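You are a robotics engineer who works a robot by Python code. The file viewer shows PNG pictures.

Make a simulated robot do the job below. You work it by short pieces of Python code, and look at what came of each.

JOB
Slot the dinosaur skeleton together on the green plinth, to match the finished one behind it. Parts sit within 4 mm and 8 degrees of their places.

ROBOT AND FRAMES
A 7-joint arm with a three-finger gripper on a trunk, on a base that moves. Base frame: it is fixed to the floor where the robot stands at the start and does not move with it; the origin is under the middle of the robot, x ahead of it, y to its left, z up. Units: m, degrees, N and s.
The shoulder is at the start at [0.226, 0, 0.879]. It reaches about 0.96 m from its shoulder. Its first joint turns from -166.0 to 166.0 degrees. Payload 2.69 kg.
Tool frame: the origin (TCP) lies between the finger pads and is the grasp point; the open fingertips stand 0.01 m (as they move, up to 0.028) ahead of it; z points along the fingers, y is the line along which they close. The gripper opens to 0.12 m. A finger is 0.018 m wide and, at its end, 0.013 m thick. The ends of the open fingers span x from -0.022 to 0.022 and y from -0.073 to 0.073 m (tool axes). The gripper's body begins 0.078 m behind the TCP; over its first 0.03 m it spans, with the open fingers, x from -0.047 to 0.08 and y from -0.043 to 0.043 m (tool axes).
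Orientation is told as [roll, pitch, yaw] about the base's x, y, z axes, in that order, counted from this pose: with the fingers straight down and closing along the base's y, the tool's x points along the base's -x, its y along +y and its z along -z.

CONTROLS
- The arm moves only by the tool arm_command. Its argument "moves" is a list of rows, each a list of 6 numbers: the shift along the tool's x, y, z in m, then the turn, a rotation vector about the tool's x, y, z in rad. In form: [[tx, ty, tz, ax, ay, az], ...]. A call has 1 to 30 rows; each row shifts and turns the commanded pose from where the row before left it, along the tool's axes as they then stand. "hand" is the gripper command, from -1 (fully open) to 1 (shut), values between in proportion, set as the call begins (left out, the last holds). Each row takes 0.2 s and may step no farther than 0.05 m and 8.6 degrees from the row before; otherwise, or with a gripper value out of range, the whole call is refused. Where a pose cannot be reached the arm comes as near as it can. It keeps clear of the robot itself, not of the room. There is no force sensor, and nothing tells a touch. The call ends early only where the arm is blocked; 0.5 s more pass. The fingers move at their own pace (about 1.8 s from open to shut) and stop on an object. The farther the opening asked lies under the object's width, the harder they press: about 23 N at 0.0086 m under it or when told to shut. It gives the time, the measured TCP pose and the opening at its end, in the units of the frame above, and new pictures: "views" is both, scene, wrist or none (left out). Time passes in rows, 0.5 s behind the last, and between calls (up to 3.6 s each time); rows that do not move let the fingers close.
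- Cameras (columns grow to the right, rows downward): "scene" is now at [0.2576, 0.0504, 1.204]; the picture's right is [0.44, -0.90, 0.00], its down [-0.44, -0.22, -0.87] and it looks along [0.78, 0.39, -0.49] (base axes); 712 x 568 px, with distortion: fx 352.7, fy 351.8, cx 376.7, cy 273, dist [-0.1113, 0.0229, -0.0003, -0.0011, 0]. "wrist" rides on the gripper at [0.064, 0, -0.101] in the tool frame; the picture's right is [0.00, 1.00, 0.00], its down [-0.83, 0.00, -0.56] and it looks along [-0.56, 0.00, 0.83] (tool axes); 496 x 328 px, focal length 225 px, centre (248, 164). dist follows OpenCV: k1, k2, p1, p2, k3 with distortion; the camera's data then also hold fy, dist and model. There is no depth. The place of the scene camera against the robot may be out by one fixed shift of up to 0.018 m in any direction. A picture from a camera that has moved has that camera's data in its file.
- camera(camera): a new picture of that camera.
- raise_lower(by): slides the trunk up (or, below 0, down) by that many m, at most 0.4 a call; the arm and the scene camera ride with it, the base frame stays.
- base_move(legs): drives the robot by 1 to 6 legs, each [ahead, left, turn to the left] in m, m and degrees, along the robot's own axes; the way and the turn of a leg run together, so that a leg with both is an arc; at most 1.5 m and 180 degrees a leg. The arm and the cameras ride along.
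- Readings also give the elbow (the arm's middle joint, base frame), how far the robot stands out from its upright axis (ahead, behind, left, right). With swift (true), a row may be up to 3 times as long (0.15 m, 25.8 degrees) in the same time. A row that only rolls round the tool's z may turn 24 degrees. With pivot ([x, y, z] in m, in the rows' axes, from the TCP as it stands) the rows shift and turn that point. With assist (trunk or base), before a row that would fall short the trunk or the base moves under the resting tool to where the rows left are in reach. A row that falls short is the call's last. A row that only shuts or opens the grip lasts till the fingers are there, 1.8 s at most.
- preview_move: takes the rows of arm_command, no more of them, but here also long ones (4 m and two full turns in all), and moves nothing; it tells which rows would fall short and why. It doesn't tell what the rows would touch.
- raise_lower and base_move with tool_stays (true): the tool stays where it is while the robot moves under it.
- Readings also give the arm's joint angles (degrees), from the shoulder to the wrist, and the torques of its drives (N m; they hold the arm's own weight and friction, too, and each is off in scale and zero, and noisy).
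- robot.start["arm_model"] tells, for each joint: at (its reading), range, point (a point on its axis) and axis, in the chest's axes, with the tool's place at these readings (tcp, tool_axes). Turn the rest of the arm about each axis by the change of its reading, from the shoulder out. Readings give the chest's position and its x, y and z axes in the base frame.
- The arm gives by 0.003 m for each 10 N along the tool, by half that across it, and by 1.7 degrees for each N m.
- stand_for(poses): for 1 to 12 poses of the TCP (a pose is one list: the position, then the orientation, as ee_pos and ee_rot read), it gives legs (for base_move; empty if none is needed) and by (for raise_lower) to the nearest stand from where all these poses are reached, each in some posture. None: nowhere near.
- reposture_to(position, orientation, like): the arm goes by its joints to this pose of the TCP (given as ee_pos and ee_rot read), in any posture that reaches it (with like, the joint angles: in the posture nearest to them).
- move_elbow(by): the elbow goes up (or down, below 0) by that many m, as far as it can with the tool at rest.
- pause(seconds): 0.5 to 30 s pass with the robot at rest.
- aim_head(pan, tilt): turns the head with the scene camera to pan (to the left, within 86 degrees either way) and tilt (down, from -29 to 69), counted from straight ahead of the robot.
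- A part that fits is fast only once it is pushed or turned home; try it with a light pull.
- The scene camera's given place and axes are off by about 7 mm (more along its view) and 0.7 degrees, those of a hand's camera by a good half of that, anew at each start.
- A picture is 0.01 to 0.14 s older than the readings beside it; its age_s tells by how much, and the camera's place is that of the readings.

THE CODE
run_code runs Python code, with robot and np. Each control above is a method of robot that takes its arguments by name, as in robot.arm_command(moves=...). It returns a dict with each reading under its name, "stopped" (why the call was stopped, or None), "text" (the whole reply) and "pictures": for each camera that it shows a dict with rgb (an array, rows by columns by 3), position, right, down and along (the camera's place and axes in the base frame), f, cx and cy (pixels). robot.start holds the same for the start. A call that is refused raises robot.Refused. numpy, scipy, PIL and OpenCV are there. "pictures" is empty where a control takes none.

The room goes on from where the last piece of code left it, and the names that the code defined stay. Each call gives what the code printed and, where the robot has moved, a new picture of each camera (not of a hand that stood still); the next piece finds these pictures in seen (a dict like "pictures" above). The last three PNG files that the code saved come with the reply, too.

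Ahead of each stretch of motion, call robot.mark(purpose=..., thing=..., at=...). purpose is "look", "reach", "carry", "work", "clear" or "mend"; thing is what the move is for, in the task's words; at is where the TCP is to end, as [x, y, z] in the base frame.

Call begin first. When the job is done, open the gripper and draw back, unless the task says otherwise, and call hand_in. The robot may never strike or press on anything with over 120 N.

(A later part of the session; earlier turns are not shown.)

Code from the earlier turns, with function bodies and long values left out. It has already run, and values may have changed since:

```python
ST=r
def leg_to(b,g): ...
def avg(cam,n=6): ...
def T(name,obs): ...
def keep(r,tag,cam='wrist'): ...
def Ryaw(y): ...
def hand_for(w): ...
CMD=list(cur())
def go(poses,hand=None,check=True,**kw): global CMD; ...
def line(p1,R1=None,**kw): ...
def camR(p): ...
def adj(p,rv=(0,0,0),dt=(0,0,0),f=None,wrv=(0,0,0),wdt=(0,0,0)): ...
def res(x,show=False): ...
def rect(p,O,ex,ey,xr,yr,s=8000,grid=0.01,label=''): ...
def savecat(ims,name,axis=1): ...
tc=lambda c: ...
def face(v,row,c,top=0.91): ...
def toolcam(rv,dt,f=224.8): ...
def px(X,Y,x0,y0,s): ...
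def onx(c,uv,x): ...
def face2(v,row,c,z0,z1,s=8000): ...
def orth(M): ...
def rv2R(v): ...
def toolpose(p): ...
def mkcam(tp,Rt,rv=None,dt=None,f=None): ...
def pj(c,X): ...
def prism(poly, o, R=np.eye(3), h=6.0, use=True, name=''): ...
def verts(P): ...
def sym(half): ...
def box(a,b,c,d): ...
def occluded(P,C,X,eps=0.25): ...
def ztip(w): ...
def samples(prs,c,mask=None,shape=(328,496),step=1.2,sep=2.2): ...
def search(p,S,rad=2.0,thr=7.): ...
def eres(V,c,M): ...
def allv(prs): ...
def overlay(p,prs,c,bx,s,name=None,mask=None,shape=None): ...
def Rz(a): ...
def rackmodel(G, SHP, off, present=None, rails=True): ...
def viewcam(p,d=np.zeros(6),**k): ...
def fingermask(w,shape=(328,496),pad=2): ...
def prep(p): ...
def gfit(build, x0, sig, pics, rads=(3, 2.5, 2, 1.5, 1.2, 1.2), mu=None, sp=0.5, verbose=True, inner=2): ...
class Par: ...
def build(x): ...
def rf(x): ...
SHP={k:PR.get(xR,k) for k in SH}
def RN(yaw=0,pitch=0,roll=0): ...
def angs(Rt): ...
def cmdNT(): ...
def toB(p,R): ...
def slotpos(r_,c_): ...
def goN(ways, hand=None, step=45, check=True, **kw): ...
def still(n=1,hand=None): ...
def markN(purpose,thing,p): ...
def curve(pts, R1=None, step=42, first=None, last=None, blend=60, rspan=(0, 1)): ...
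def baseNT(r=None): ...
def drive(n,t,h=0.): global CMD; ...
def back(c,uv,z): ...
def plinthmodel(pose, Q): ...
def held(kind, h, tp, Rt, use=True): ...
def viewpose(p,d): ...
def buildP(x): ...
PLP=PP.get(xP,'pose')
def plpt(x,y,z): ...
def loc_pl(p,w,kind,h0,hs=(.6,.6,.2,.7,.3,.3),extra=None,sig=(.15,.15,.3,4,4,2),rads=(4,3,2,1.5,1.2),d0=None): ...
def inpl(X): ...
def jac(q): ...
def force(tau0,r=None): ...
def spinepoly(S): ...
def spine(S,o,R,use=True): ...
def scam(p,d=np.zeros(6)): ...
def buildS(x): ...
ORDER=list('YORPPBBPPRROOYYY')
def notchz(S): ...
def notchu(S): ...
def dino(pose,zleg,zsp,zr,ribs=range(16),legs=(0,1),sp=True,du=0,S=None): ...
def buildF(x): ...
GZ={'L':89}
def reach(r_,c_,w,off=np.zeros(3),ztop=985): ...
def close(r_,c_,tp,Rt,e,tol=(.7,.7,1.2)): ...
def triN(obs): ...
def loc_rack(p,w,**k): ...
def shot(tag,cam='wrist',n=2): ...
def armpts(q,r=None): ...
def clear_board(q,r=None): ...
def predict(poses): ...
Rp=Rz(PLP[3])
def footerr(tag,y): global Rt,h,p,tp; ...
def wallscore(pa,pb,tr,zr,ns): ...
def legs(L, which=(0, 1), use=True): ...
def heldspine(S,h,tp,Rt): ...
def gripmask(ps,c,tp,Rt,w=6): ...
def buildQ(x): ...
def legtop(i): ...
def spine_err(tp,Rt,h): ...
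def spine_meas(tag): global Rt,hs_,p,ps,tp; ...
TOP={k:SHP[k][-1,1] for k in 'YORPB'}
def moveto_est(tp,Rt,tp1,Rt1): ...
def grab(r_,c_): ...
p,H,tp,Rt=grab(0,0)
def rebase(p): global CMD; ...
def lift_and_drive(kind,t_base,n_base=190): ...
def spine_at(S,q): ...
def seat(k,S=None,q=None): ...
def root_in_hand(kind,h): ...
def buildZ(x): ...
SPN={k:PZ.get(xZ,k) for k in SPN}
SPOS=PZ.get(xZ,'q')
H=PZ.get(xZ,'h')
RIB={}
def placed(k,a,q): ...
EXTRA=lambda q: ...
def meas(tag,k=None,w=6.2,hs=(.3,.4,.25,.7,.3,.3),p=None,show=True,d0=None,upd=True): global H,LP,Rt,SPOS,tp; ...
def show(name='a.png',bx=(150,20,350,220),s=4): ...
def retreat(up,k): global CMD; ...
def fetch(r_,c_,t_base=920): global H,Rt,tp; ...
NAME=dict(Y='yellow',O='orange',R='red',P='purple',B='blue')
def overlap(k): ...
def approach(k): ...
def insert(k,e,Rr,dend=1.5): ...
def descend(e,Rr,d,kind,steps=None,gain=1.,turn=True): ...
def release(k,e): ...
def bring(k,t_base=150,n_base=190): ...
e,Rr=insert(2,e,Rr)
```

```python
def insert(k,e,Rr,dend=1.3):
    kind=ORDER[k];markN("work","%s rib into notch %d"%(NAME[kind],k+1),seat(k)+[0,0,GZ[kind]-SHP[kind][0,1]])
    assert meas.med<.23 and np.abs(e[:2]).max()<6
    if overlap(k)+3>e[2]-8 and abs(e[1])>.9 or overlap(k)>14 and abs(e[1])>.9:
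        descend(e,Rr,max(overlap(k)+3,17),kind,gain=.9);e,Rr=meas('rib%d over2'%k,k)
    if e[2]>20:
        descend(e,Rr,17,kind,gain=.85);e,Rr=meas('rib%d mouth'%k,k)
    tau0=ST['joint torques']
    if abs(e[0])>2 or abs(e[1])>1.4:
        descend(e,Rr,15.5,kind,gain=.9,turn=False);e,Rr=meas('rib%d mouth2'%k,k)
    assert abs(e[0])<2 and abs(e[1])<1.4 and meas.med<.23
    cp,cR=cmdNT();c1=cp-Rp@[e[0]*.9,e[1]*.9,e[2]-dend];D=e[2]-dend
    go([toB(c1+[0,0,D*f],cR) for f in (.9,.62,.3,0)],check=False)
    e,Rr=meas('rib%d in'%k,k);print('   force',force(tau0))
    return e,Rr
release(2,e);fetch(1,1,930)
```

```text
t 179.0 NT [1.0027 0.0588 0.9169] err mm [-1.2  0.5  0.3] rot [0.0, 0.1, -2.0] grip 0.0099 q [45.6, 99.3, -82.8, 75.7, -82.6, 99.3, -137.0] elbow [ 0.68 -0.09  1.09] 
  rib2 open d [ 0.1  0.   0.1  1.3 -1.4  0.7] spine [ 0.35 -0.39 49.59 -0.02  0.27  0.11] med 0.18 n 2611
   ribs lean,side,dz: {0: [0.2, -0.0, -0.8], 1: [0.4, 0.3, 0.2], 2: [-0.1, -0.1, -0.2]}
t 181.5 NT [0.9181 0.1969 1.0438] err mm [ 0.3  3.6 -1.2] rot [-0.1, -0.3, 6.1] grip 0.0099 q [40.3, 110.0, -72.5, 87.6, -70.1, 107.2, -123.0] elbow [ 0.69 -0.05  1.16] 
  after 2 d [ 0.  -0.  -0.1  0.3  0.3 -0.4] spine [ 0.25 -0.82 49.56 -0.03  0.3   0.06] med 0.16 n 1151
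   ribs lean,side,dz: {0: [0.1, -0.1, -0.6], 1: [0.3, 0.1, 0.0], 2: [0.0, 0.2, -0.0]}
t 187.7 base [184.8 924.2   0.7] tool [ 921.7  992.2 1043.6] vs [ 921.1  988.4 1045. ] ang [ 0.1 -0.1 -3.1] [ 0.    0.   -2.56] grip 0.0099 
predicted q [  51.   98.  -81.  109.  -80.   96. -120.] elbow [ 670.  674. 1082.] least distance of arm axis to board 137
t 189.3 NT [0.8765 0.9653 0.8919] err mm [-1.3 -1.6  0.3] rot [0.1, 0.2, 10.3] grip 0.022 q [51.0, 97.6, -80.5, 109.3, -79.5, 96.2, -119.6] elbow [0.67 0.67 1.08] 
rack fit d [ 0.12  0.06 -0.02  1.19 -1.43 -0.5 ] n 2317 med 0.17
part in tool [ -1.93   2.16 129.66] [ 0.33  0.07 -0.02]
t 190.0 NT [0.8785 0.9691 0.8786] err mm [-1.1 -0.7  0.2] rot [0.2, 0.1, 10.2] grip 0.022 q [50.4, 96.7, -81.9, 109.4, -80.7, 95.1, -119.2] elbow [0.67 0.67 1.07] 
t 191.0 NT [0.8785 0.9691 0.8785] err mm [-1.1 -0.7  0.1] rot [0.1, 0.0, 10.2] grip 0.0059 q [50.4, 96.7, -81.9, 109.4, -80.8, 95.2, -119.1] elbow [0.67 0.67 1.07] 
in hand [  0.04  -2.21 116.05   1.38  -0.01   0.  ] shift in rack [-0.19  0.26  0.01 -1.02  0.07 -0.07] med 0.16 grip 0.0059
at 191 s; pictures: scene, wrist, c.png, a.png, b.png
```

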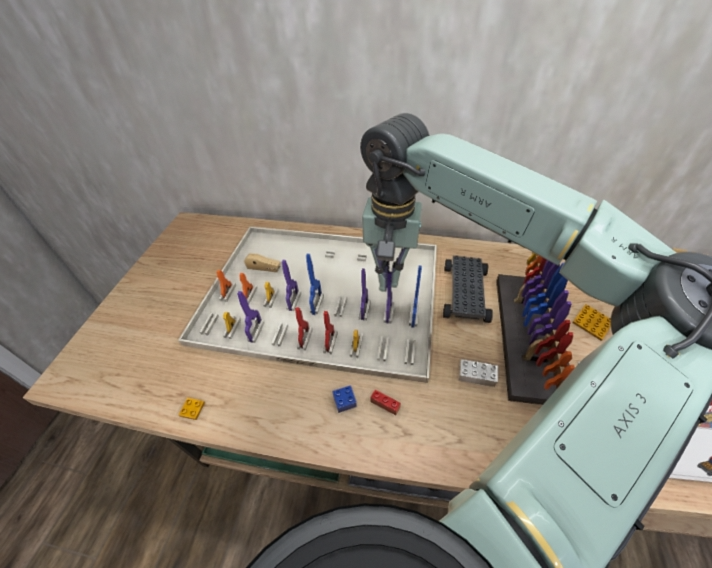

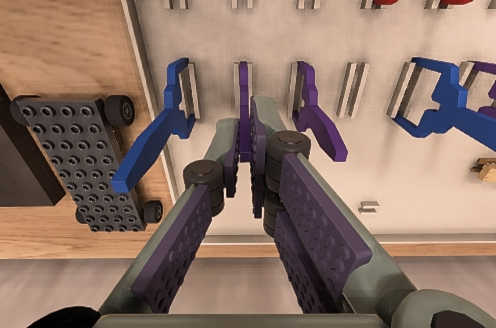

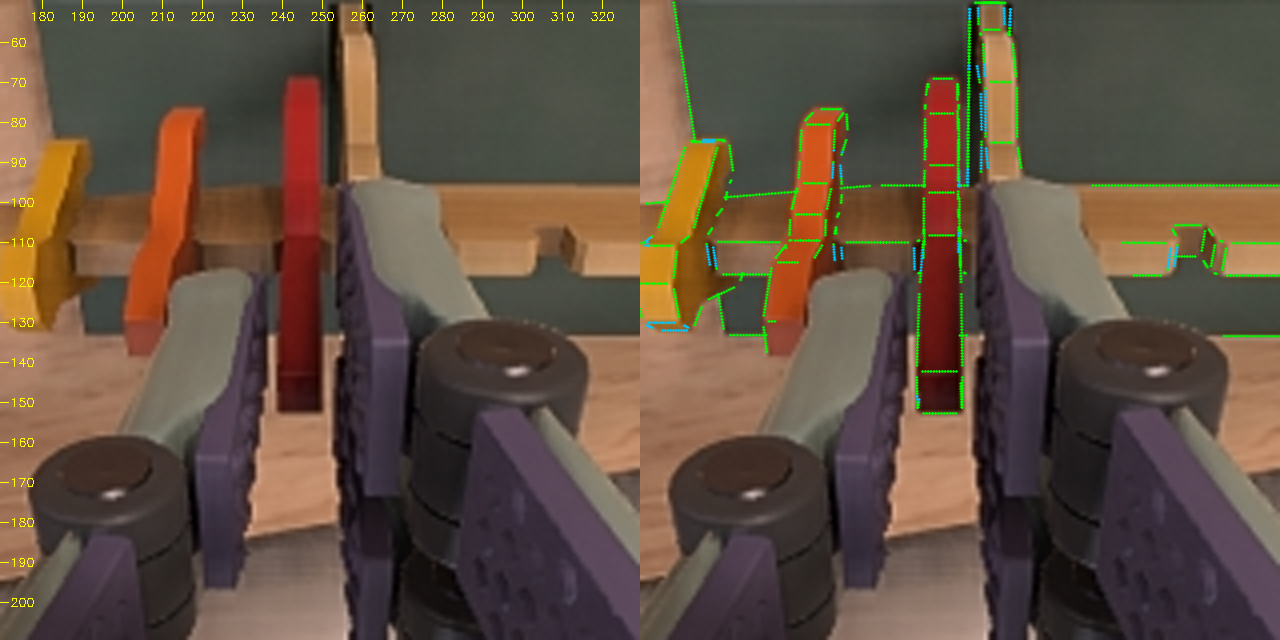

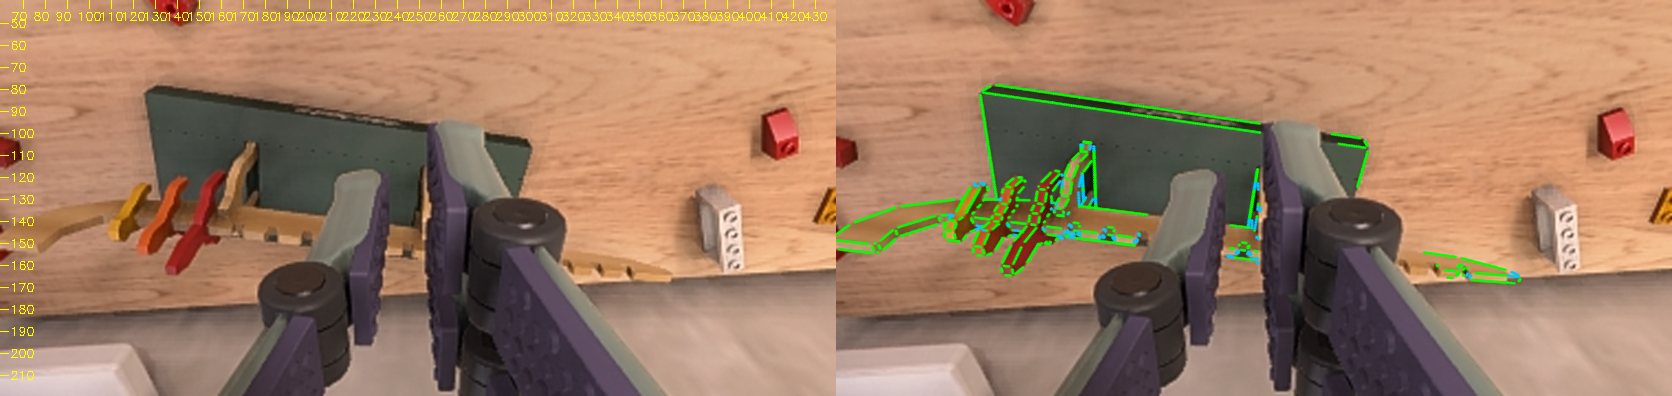

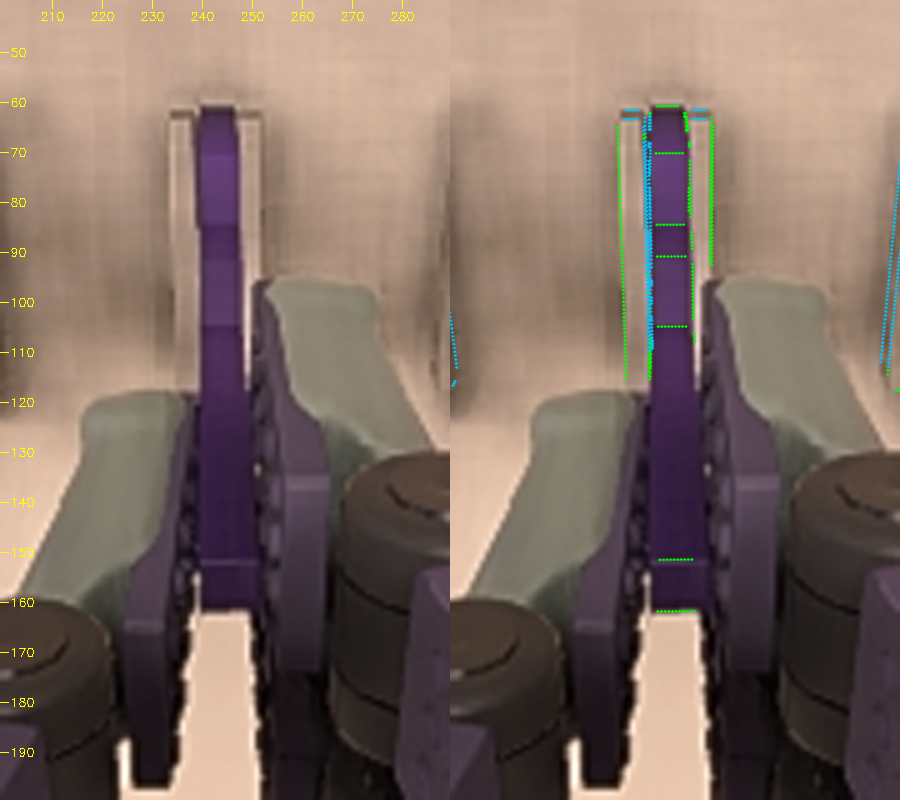

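```python
def bring(k,t_base=150,n_base=190):
    global H
    kind=ORDER[k];markN("carry","%s rib to notch %d of the spine"%(NAME[kind],k+1),seat(k)+[0,0,GZ[kind]-SHP[kind][0,1]])
    p=lift_and_drive(kind,t_base,n_base);H[1]*=.5;H[3]*=.5;meas('carry',k,p=p,hs=(.3,1.5,.25,1.0,.3,.3));assert 0.005<ST['grip_width']<0.007
    return approach(k)
e,Rr=bring(3);e,Rr=insert(3,e,Rr);show(bx=(170,40,330,200),s=5)
```

```text
t 192.9 NT [0.9207 0.9665 1.0975] err mm [-4.  -2.4  3. ] rot [0.0, 0.2, 10.3] grip 0.0059 q [41.7, 116.1, -71.8, 80.8, -65.3, 110.4, -131.4] elbow [0.67 0.74 1.2 ] 
t 199.2 base [188.5 139.3  -0.3] tool [ 921.3  166.5 1099.5] vs [ 925.6  170.4 1094.5] ang [ 0.1  0.1 -1.4] [ 0.    0.   -0.99] grip 0.0059 
  carry d [ 0.   0.   0.  -0.5  1.4 -0.1] spine [ 0.25 -0.74 49.45 -0.    0.29  0.04] med 0.15 n 1061
   ribs lean,side,dz: {1: [0.1, -0.0, 0.0], 2: [-0.3, 0.1, 0.0]}
   root-seat [-103.44   68.14  173.9 ] lean [-0.9  -0.18 11.33] hand [  0.08  -1.24 116.05   0.87   0.05  -0.04]
predicted q [  43.  104.  -84.   74.  -78.  100. -135.] elbow [ 690.  -81. 1120.] least distance of arm axis to board 241
t 201.0 NT [1.0055 0.0828 0.9513] err mm [-2.2  3.2 -1.4] rot [0.2, 0.2, -2.0] grip 0.0059 q [43.3, 104.0, -83.3, 74.7, -77.9, 100.0, -134.7] elbow [ 0.69 -0.08  1.12] 
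overlap with neighbour 10.7 board 239
  rib3 over d [ 0.   0.   0.   0.8 -1.  -0.5] spine [ 0.22 -0.58 49.52  0.01  0.19  0.01] med 0.15 n 2075
   ribs lean,side,dz: {1: [0.1, -0.2, 0.3], 2: [-0.0, 0.2, -0.0]}
   root-seat [-2.54  1.83 27.17] lean [-0.48  0.11  0.09] hand [  0.1   -1.09 116.06   0.67   0.07   0.03]
t 202.1 NT [1.0084 0.0791 0.9416] err mm [-1.1  1.5 -0.9] rot [0.3, 0.1, -1.9] grip 0.0059 q [43.4, 103.1, -84.0, 74.5, -78.6, 99.2, -135.2] elbow [ 0.69 -0.08  1.11] 
  rib3 mouth d [-0.  -0.   0.1 -0.3 -0.6 -0.1] spine [ 0.19 -1.19 49.84  0.    0.12  0.  ] med 0.17 n 2594
   ribs lean,side,dz: {1: [-0.0, -0.3, 0.4], 2: [-0.0, 0.1, -0.0]}
   root-seat [ 1.25  0.19 16.38] lean [-0.32  0.19  0.12] hand [  0.13  -0.96 116.06   0.52   0.1    0.02]
t 203.1 NT [1.0101 0.0813 0.9261] err mm [ 1.7  3.6 -1.4] rot [0.3, 0.3, -2.0] grip 0.0059 q [43.5, 102.0, -84.7, 75.4, -79.3, 98.1, -134.8] elbow [ 0.69 -0.08  1.1 ] 
  rib3 in d [ 0.1 -0.1  0.  -0.1 -1.3 -0.5] spine [ 0.59 -0.77 49.83  0.06  0.7   0.42] med 0.17 n 2729
   ribs lean,side,dz: {1: [-0.0, -0.3, 0.3], 2: [-0.0, 0.2, -0.4]}
   root-seat [0.03 0.52 1.06] lean [-0.4  -0.26 -0.26] hand [  0.2   -0.98 116.05   0.64   0.17   0.01]
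   force [ 0.3 -0.3 -0.8]
at 203 s; pictures: scene, wrist, a.png
```

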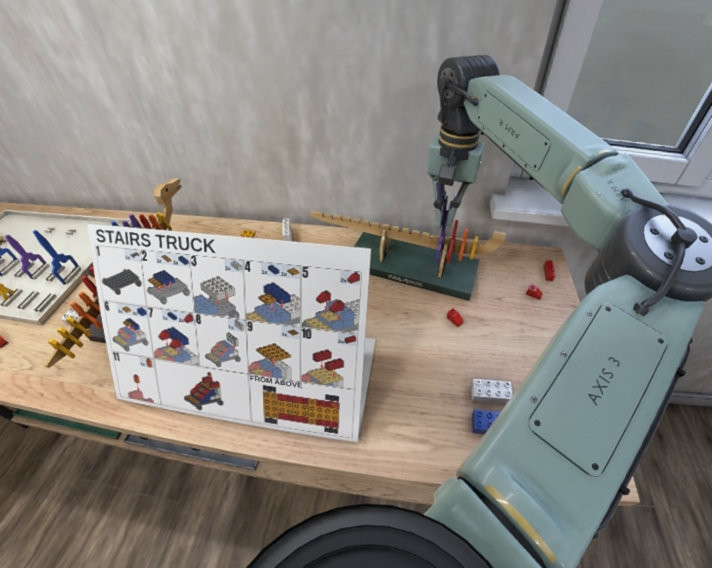

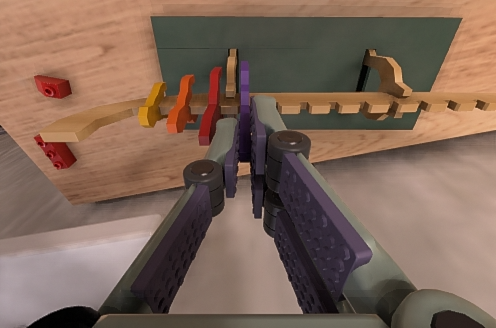

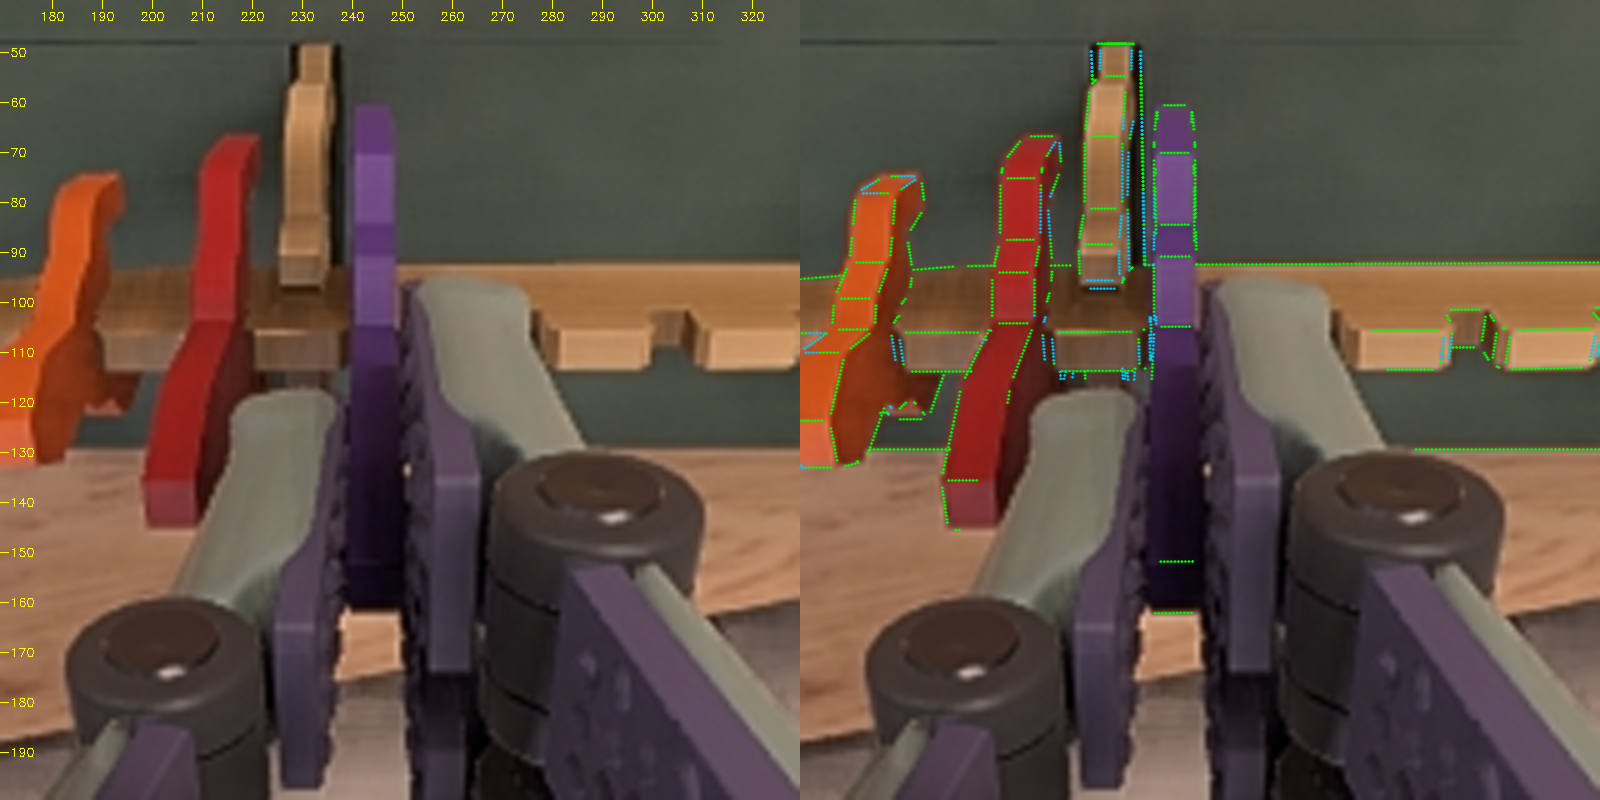

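```python
def insert(k,e,Rr,dend=1.3):
    kind=ORDER[k];markN("work","%s rib into notch %d"%(NAME[kind],k+1),seat(k)+[0,0,GZ[kind]-SHP[kind][0,1]])
    assert meas.med<.23 and np.abs(e[:2]).max()<6
    ov=overlap(k);G=np.array([.65,.85,1])
    if ov>14 and abs(e[1])>1.6:
        descend(e*G,Rr,ov+3,kind);e,Rr=meas('rib%d over2'%k,k)
    cp,cR=cmdNT();a=np.array(Rr)*(np.abs(Rr)>.7)*.7;dR=Rp@rv2R(-a)@Rp.T;r=Rt@root_in_hand(kind,H);D=e[2]-17
    c1=cp-Rp@[e[0]*G[0],e[1]*G[1],D]+(r-dR@r);n=int(np.ceil(D/6.5))
    go([toB(c1+[0,0,D*f],dR@cR) for f in np.linspace(1-2.5/D,0,n+1)],check=False);e,Rr=meas('rib%d mouth'%k,k)
    tau0=ST['joint torques']
    if abs(e[0])>2.2 or abs(e[1])>1.4:
        descend(e,Rr,15.5,kind,gain=.9,turn=False);e,Rr=meas('rib%d mouth2'%k,k)
    assert abs(e[0])<2.2 and abs(e[1])<1.4 and meas.med<.23
    cp,cR=cmdNT();c1=cp-Rp@[e[0]*.75,e[1]*.85,e[2]-dend];D=e[2]-dend
    go([toB(c1+[0,0,D*f],cR) for f in (.9,.62,.3,0)],check=False)
    e,Rr=meas('rib%d in'%k,k);print('   force',force(tau0))
    return e,Rr
release(3,e);fetch(1,2,940)
```

```text
t 203.9 NT [1.0101 0.0813 0.9262] err mm [ 1.7  3.6 -1.3] rot [0.3, 0.2, -2.0] grip 0.0101 q [43.6, 102.0, -84.7, 75.4, -79.3, 98.1, -134.7] elbow [ 0.69 -0.08  1.11] 
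  rib3 open d [ 0.1  0.   0.   0.2 -1.1 -0.5] spine [ 0.31 -0.77 49.6   0.12  0.41  0.12] med 0.16 n 2770
   ribs lean,side,dz: {0: [0.2, -0.2, -0.8], 1: [-0.0, -0.4, 0.3], 2: [0.0, 0.3, -0.3], 3: [-0.2, -0.1, -0.3]}
t 206.4 NT [0.9254 0.1861 1.0433] err mm [ 1.8  1.6 -1.7] rot [-0.3, 0.0, 6.2] grip 0.0101 q [41.4, 111.8, -74.5, 87.2, -68.3, 105.7, -124.2] elbow [ 0.69 -0.06  1.17] 
  after 3 d [ 0.  -0.  -0.  -0.   0.4  0.7] spine [ 0.35 -0.99 49.54  0.04  0.32  0.13] med 0.15 n 1166
   ribs lean,side,dz: {0: [-0.2, -0.3, -0.5], 1: [0.1, -0.0, 0.1], 2: [-0.1, -0.2, 0.0], 3: [-0.3, -0.2, -0.1]}
t 212.9 base [193.9 951.4  -0.4] tool [ 931.3 1000.6 1042.3] vs [ 929.5  999.9 1045. ] ang [-0.2  0.1 -4.5] [ 0.    0.   -3.99] grip 0.0101 
predicted q [  47.  101.  -83.  110.  -77.   93. -117.] elbow [ 683.  712. 1100.] least distance of arm axis to board 158
t 214.5 NT [0.8792 1.0163 0.8916] err mm [ 1.4  0.2 -0. ] rot [-0.1, -0.1, 10.5] grip 0.0221 q [47.2, 100.8, -82.6, 109.7, -77.5, 93.2, -116.8] elbow [0.68 0.71 1.1 ] 
rack fit d [ 0.09  0.05 -0.01  0.76  0.5  -1.52] n 2954 med 0.19
part in tool [  1.12   0.92 129.15] [ 0.03 -0.05  0.05]
t 215.3 NT [0.8776 1.0183 0.8768] err mm [ 0.8  1.2 -2.1] rot [-0.1, -0.1, 10.5] grip 0.0221 q [47.2, 99.9, -83.9, 110.5, -78.7, 92.2, -116.3] elbow [0.69 0.71 1.09] 
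t 216.5 NT [0.8775 1.0185 0.8768] err mm [ 0.8  1.3 -2.1] rot [-0.1, -0.1, 10.5] grip 0.0062 q [47.2, 99.9, -83.9, 110.5, -78.7, 92.2, -116.3] elbow [0.69 0.71 1.09] 
in hand [ -0.51  -0.89 115.84   0.6    0.02  -0.16] shift in rack [-0.09 -0.18  0.01 -0.6   0.03  0.17] med 0.2 grip 0.0062
at 217 s; pictures: scene, wrist, c.png, a.png, b.png
```

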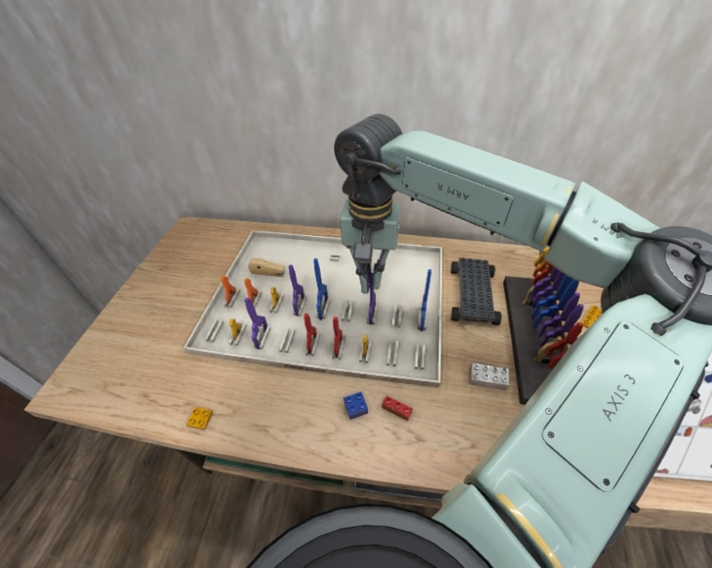

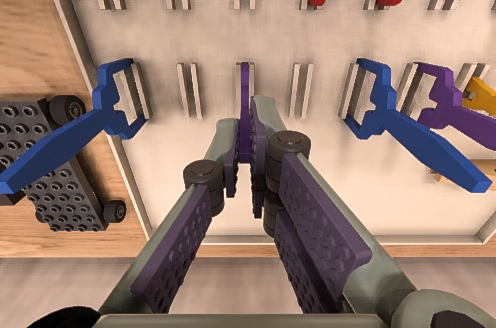

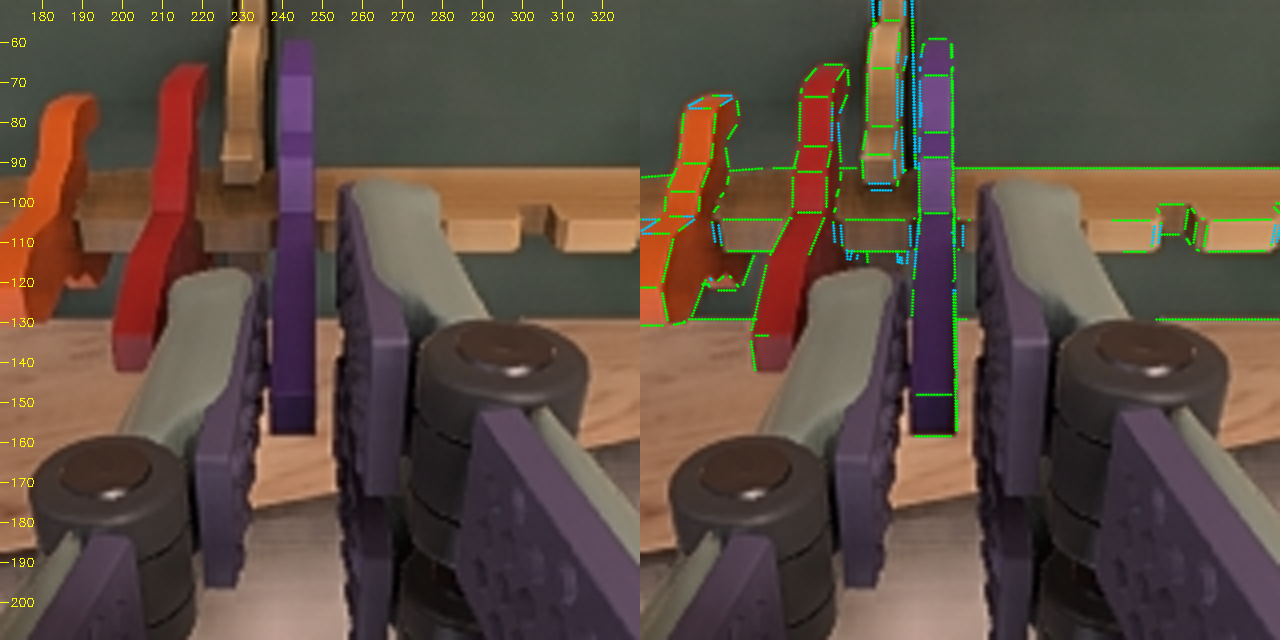

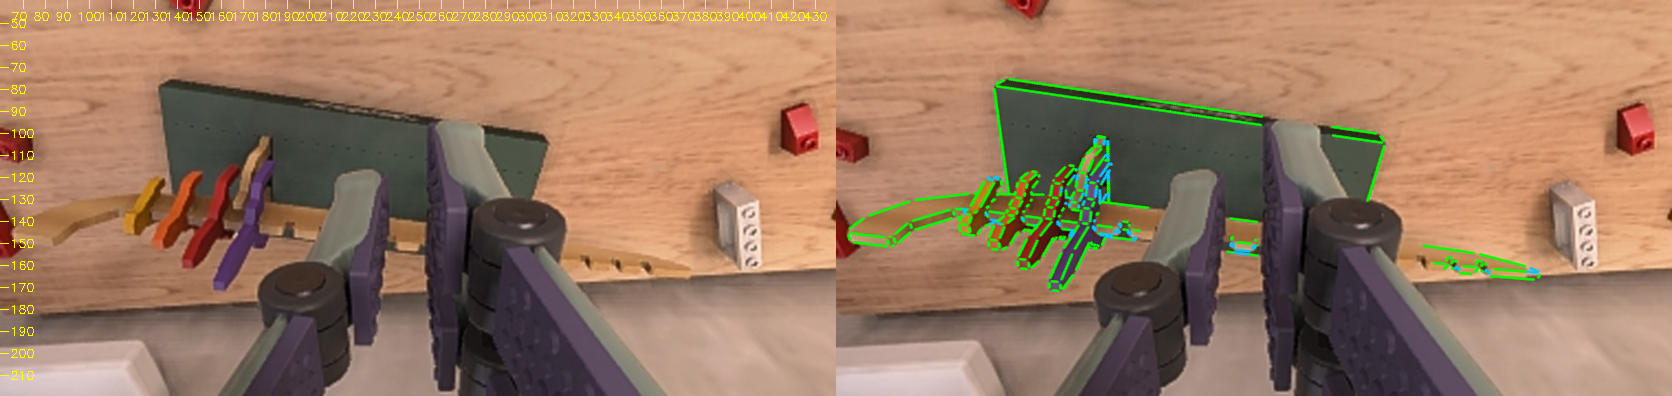

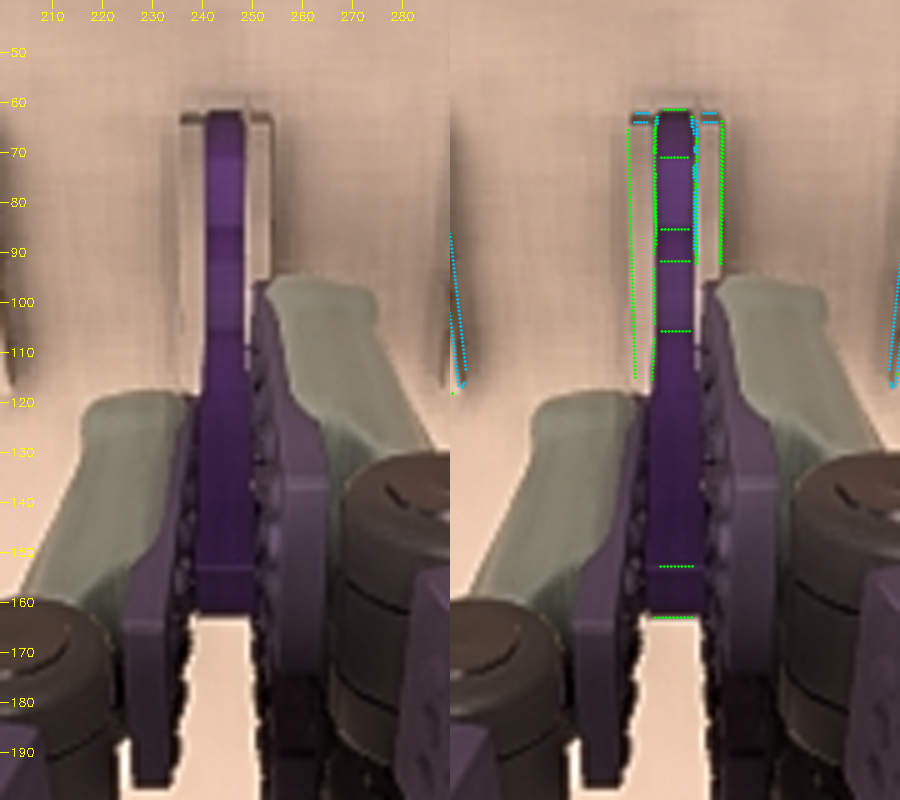

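```python
def retreat(up,k,dy=0):
    global CMD
    cp,cR=cmdNT();cp=cp+Rp@[0,dy,0];b=baseNT();zs=np.linspace(0,up,max(2,int(np.ceil(up/9)))+1)[1:];zs[0]*=.5
    first=[toB(cp+[0,0,z],cR) for z in zs]
    sv=CMD;CMD=list(first[-1]);z1=max(cp[2]+up+45,1020)
    rest=curve([[cp[0],cp[1],z1],[b[0]+735,b[1]+45,max(1050,z1+10)]],RN(-4),first=16,blend=45,rspan=(.25,1));CMD=sv
    assert predict(first+rest)>105
    go(first+rest);meas('after %s'%k,None,w=ST['grip_width']*1000)
def release(k,e):
    kind=ORDER[k];assert -1<e[2]<3.5 and np.abs(e[:2]).max()<1.2
    markN("clear",NAME[kind]+" rib on the spine",[925,190,1050])
    ov=overlap(k);up=TOP[kind]-(H[2]-27.4)+8;up=max(up,ov+8);want=.35*((k+1 in RIB)-(k-1 in RIB))
    still(1,hand=hand_for(0.0092));RIB[k]=np.array([0,0,0.])
    meas('rib%d open'%k,None,w=ST['grip_width']*1000);show('c.png',bx=(170,50,330,210),s=4)
    assert abs(RIB[k][2])<2.5
    P=placed(k,RIB[k],SPOS);y=(Rt.T@(P['o']+P['R']@[0,0,TOP[kind]-8]-tp))[1];dy=y-want if abs(y-want)>.5 else 0;print('   blade off centre',round(y,2))
    retreat(up,k,dy*.8);show(bx=(60,40,440,220),s=2.2)
e,Rr=bring(4);e,Rr=insert(4,e,Rr);show(bx=(170,40,330,200),s=5)
```

```text
t 218.6 NT [0.9319 0.9965 1.0952] err mm [-2.1  0.3  0.7] rot [0.0, 0.0, 10.5] grip 0.0062 q [39.5, 114.5, -71.0, 80.5, -67.3, 111.2, -130.8] elbow [0.69 0.77 1.19] 
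t 225.2 base [198.5 157.7   0.9] tool [ 933.3  225.  1093.7] vs [ 934.5  223.8 1094.5] ang [-0.1 -0.1  1.4] [0.   0.   1.61] grip 0.0062 
  carry d [ 0.  -0.   0.  -0.9  0.4  0.2] spine [ 0.38 -1.06 49.55  0.02  0.34  0.08] med 0.14 n 1298
   ribs lean,side,dz: {2: [0.1, -0.2, -0.0], 3: [-0.2, -0.2, -0.1]}
   root-seat [-104.19  103.89  170.26] lean [-0.56 -0.33 14.2 ] hand [ -0.4   -0.75 115.81   0.44   0.1   -0.19]
predicted q [  46.  103.  -81.   75.  -79.  102. -135.] elbow [ 697.  -58. 1116.] least distance of arm axis to board 226
t 226.9 NT [1.014  0.0995 0.9617] err mm [ 2.  -1.2  1.6] rot [0.1, 0.0, -1.9] grip 0.0062 q [45.9, 103.2, -80.9, 74.9, -79.4, 101.9, -135.3] elbow [ 0.7  -0.06  1.11] 
overlap with neighbour 27.4 board 226
  rib4 over d [ 0.1  0.   0.   0.2 -0.7  0.8] spine [ 0.33 -0.77 49.68  0.03  0.27  0.06] med 0.17 n 2640
   ribs lean,side,dz: {2: [-0.0, -0.3, 0.4], 3: [-0.1, -0.1, -0.3]}
   root-seat [ 0.64 -1.48 36.09] lean [-0.28 -0.28  0.32] hand [ -0.31  -0.7  115.81   0.39   0.15  -0.18]
t 228.1 NT [1.0124 0.102  0.9415] err mm [ 0.6 -0.   0.5] rot [0.1, 0.0, -1.9] grip 0.0062 q [46.4, 101.7, -81.9, 76.6, -80.3, 100.3, -134.5] elbow [ 0.7  -0.06  1.11] 
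  rib4 mouth d [-0.   0.1  0.1  0.6  0.8 -0.1] spine [ 0.4  -0.69 49.62 -0.08  0.29  0.09] med 0.16 n 2824
   ribs lean,side,dz: {2: [0.0, -0.4, 0.5], 3: [-0.0, -0.2, -0.4]}
   root-seat [-0.39  0.11 16.02] lean [-0.14 -0.15  0.32] hand [ -0.25  -0.68 115.8    0.34   0.19  -0.18]
t 229.2 NT [1.0118 0.0996 0.9278] err mm [-0.4 -2.3  1.5] rot [0.1, -0.1, -2.0] grip 0.0062 q [46.8, 100.7, -82.7, 77.5, -81.0, 99.2, -134.2] elbow [ 0.7  -0.06  1.1 ] 
  rib4 in d [-0.1 -0.2 -0.1  1.  -0.3 -0.5] spine [ 0.49 -2.02 49.85 -0.06 -0.06  0.02] med 0.16 n 2473
   ribs lean,side,dz: {2: [-0.1, -0.1, 0.3], 3: [-0.0, 0.1, -0.9]}
   root-seat [-0.15  0.01  1.5 ] lean [-0.26  0.04  0.27] hand [ -0.2   -0.72 115.8    0.44   0.23  -0.19]
   force [ 0.3 -0.2 -0.3]
at 229 s; pictures: scene, wrist, a.png
```

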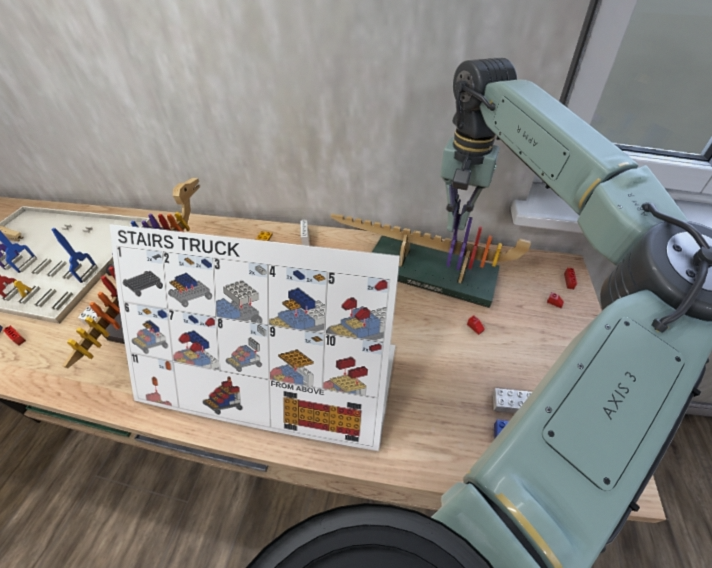

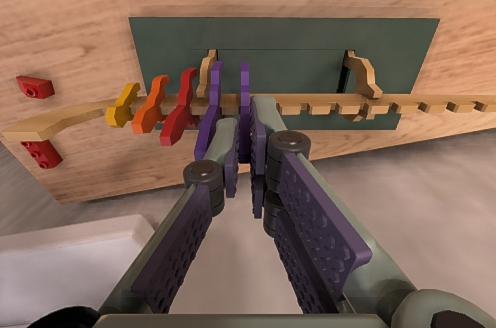

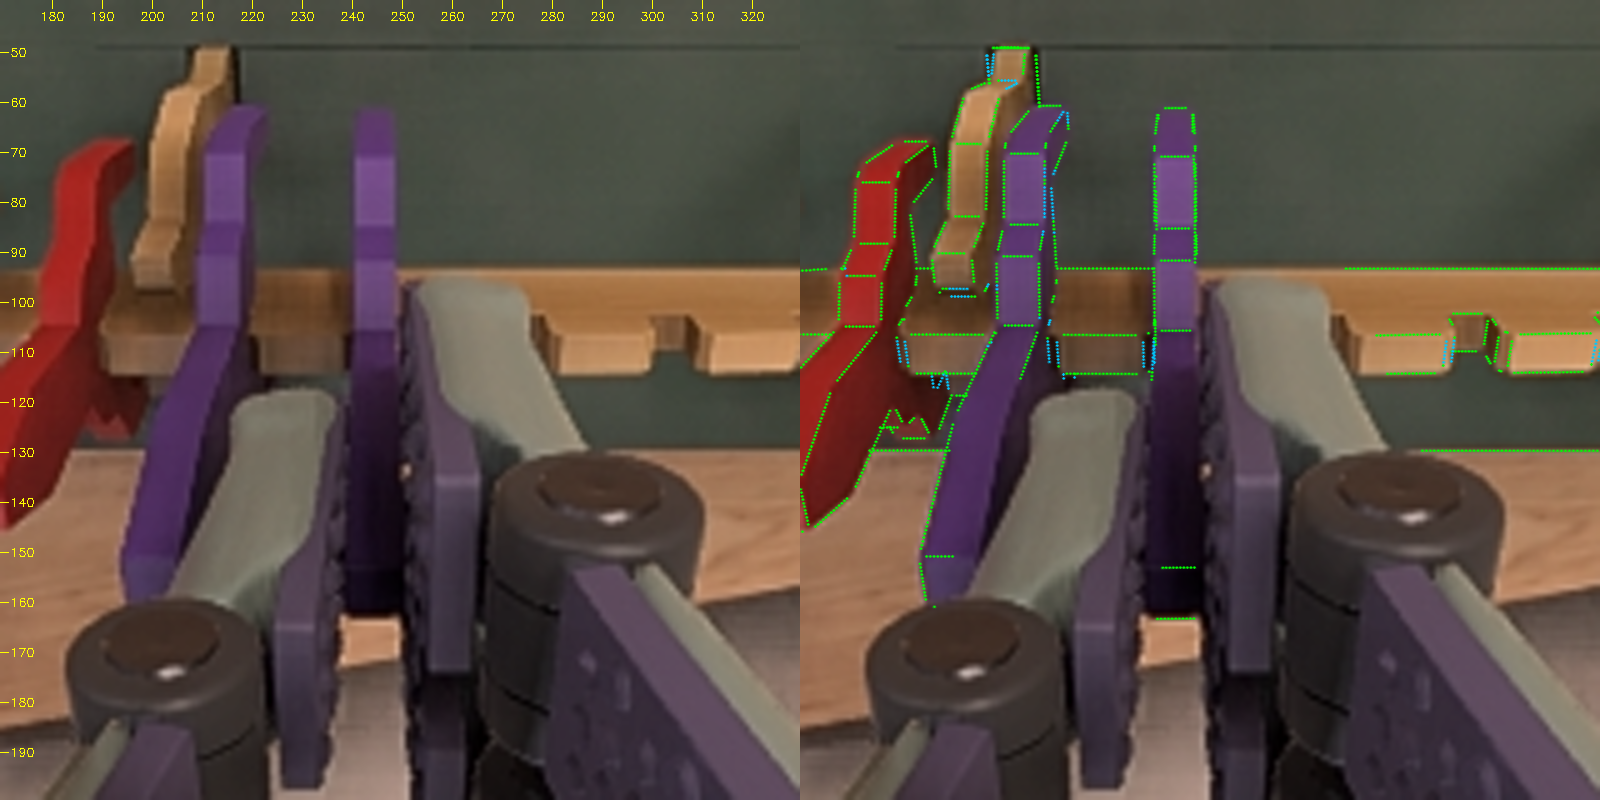

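```python
REST=np.array([0.33,-0.77,49.68,0.03,0.27,0.06])
def release(k,e):
    kind=ORDER[k];assert -1<e[2]<3.5 and np.abs(e[:2]).max()<1.2
    markN("clear",NAME[kind]+" rib on the spine",[925,190,1050])
    ov=overlap(k);up=TOP[kind]-(H[2]-27.4)+8;up=max(up,ov+8);want=.35*((k+1 in RIB)-(k-1 in RIB))
    dy=(Rp.T@(seat(k,q=REST)-seat(k)))[1]-e[1]-want;cp,cR=cmdNT()
    go([toB(cp+Rp@[0,dy*.85 if abs(dy)>.8 else 0,0],cR)],hand=hand_for(0.0092),check=False);RIB[k]=np.array([0,0,0.])
    meas('rib%d open'%k,None,w=ST['grip_width']*1000);show('c.png',bx=(170,50,330,210),s=4)
    assert abs(RIB[k][2])<2.5 and 0.0085<ST['grip_width']<0.0115
    P=placed(k,RIB[k],SPOS);y=(Rt.T@(P['o']+P['R']@[0,0,TOP[kind]-8]-tp))[1];dy=y-want if abs(y-want)>.5 else 0;print('   blade off centre',round(y,2))
    retreat(up,k,dy*.8);show(bx=(60,40,440,220),s=2.2)
release(4,e);fetch(1,0,930)
```

```text
t 229.9 NT [1.0126 0.1011 0.9264] err mm [ 0.1 -2.1  0.1] rot [0.1, -0.1, -1.9] grip 0.0102 q [46.8, 100.6, -82.7, 77.7, -81.1, 99.1, -134.1] elbow [ 0.7  -0.06  1.1 ] 
  rib4 open d [ 0.1  0.  -0.  -0.3  0.1 -0.5] spine [ 0.45 -1.02 49.77  0.11  0.01  0.08] med 0.16 n 2589
   ribs lean,side,dz: {0: [-0.1, -0.1, -0.6], 1: [-0.2, -0.4, 0.3], 2: [-0.1, 0.0, 0.2], 3: [1.9, 0.2, -0.8], 4: [-0.0, -0.2, -0.3]}
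   blade off centre 0.1
predicted q [  44.  111.  -72.   87.  -69.  108. -126.] elbow [ 692.  -38. 1165.] least distance of arm axis to board 216
t 232.5 NT [0.9323 0.2031 1.0516] err mm [-1.2  0.5  1.6] rot [-0.3, 0.0, 6.3] grip 0.0102 q [43.6, 110.9, -72.4, 86.6, -69.3, 107.9, -125.2] elbow [ 0.69 -0.04  1.17] 
  after 4 d [-0.  -0.1  0.1  0.3 -0.7  0.3] spine [ 0.47 -0.97 49.64  0.07  0.19  0.14] med 0.14 n 1408
   ribs lean,side,dz: {0: [-0.3, -0.1, -0.4], 1: [-0.3, -0.3, 0.0], 2: [-0.0, 0.1, 0.2], 3: [-0.1, -0.0, -0.6], 4: [-0.0, -0.2, -0.4]}
t 239.0 base [180.6 933.2   1. ] tool [ 915.8  976.6 1051.3] vs [ 916.5  977.3 1050. ] ang [-0.2  0.1 -4.4] [ 0.    0.   -4.08] grip 0.0102 
predicted q [  58.   98.  -79.  107.  -79.   98. -128.] elbow [ 631.  659. 1085.] least distance of arm axis to board 156
t 240.5 NT [0.8777 0.9193 0.905 ] err mm [-0.1  1.6 -2.6] rot [0.0, 0.2, 10.6] grip 0.0221 q [58.0, 100.9, -81.2, 107.1, -76.8, 95.1, -128.5] elbow [0.63 0.66 1.1 ] 
rack fit d [ 0.1   0.07  0.04 -0.41 -1.14 -2.06] n 1727 med 0.15
part in tool [ -0.53  -0.8  142.88] [0.19 0.17 0.27]
t 241.2 NT [0.8759 0.9188 0.8961] err mm [-2.1  1.4 -1.1] rot [0.0, 0.2, 10.5] grip 0.0221 q [58.3, 100.3, -82.0, 107.6, -77.6, 94.5, -128.4] elbow [0.63 0.66 1.1 ] 
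t 242.2 NT [0.8757 0.9184 0.896 ] err mm [-2.2  1.  -1.2] rot [0.0, 0.2, 10.5] grip 0.006 q [58.3, 100.3, -82.0, 107.6, -77.6, 94.5, -128.5] elbow [0.63 0.66 1.1 ] 
in hand [ -1.16   0.77 134.95  -0.4    0.01   0.25] shift in rack [ 0.1  -0.17  0.03  0.3   0.23  0.01] med 0.13 grip 0.006
at 242 s; pictures: scene, wrist, c.png, a.png, b.png
```

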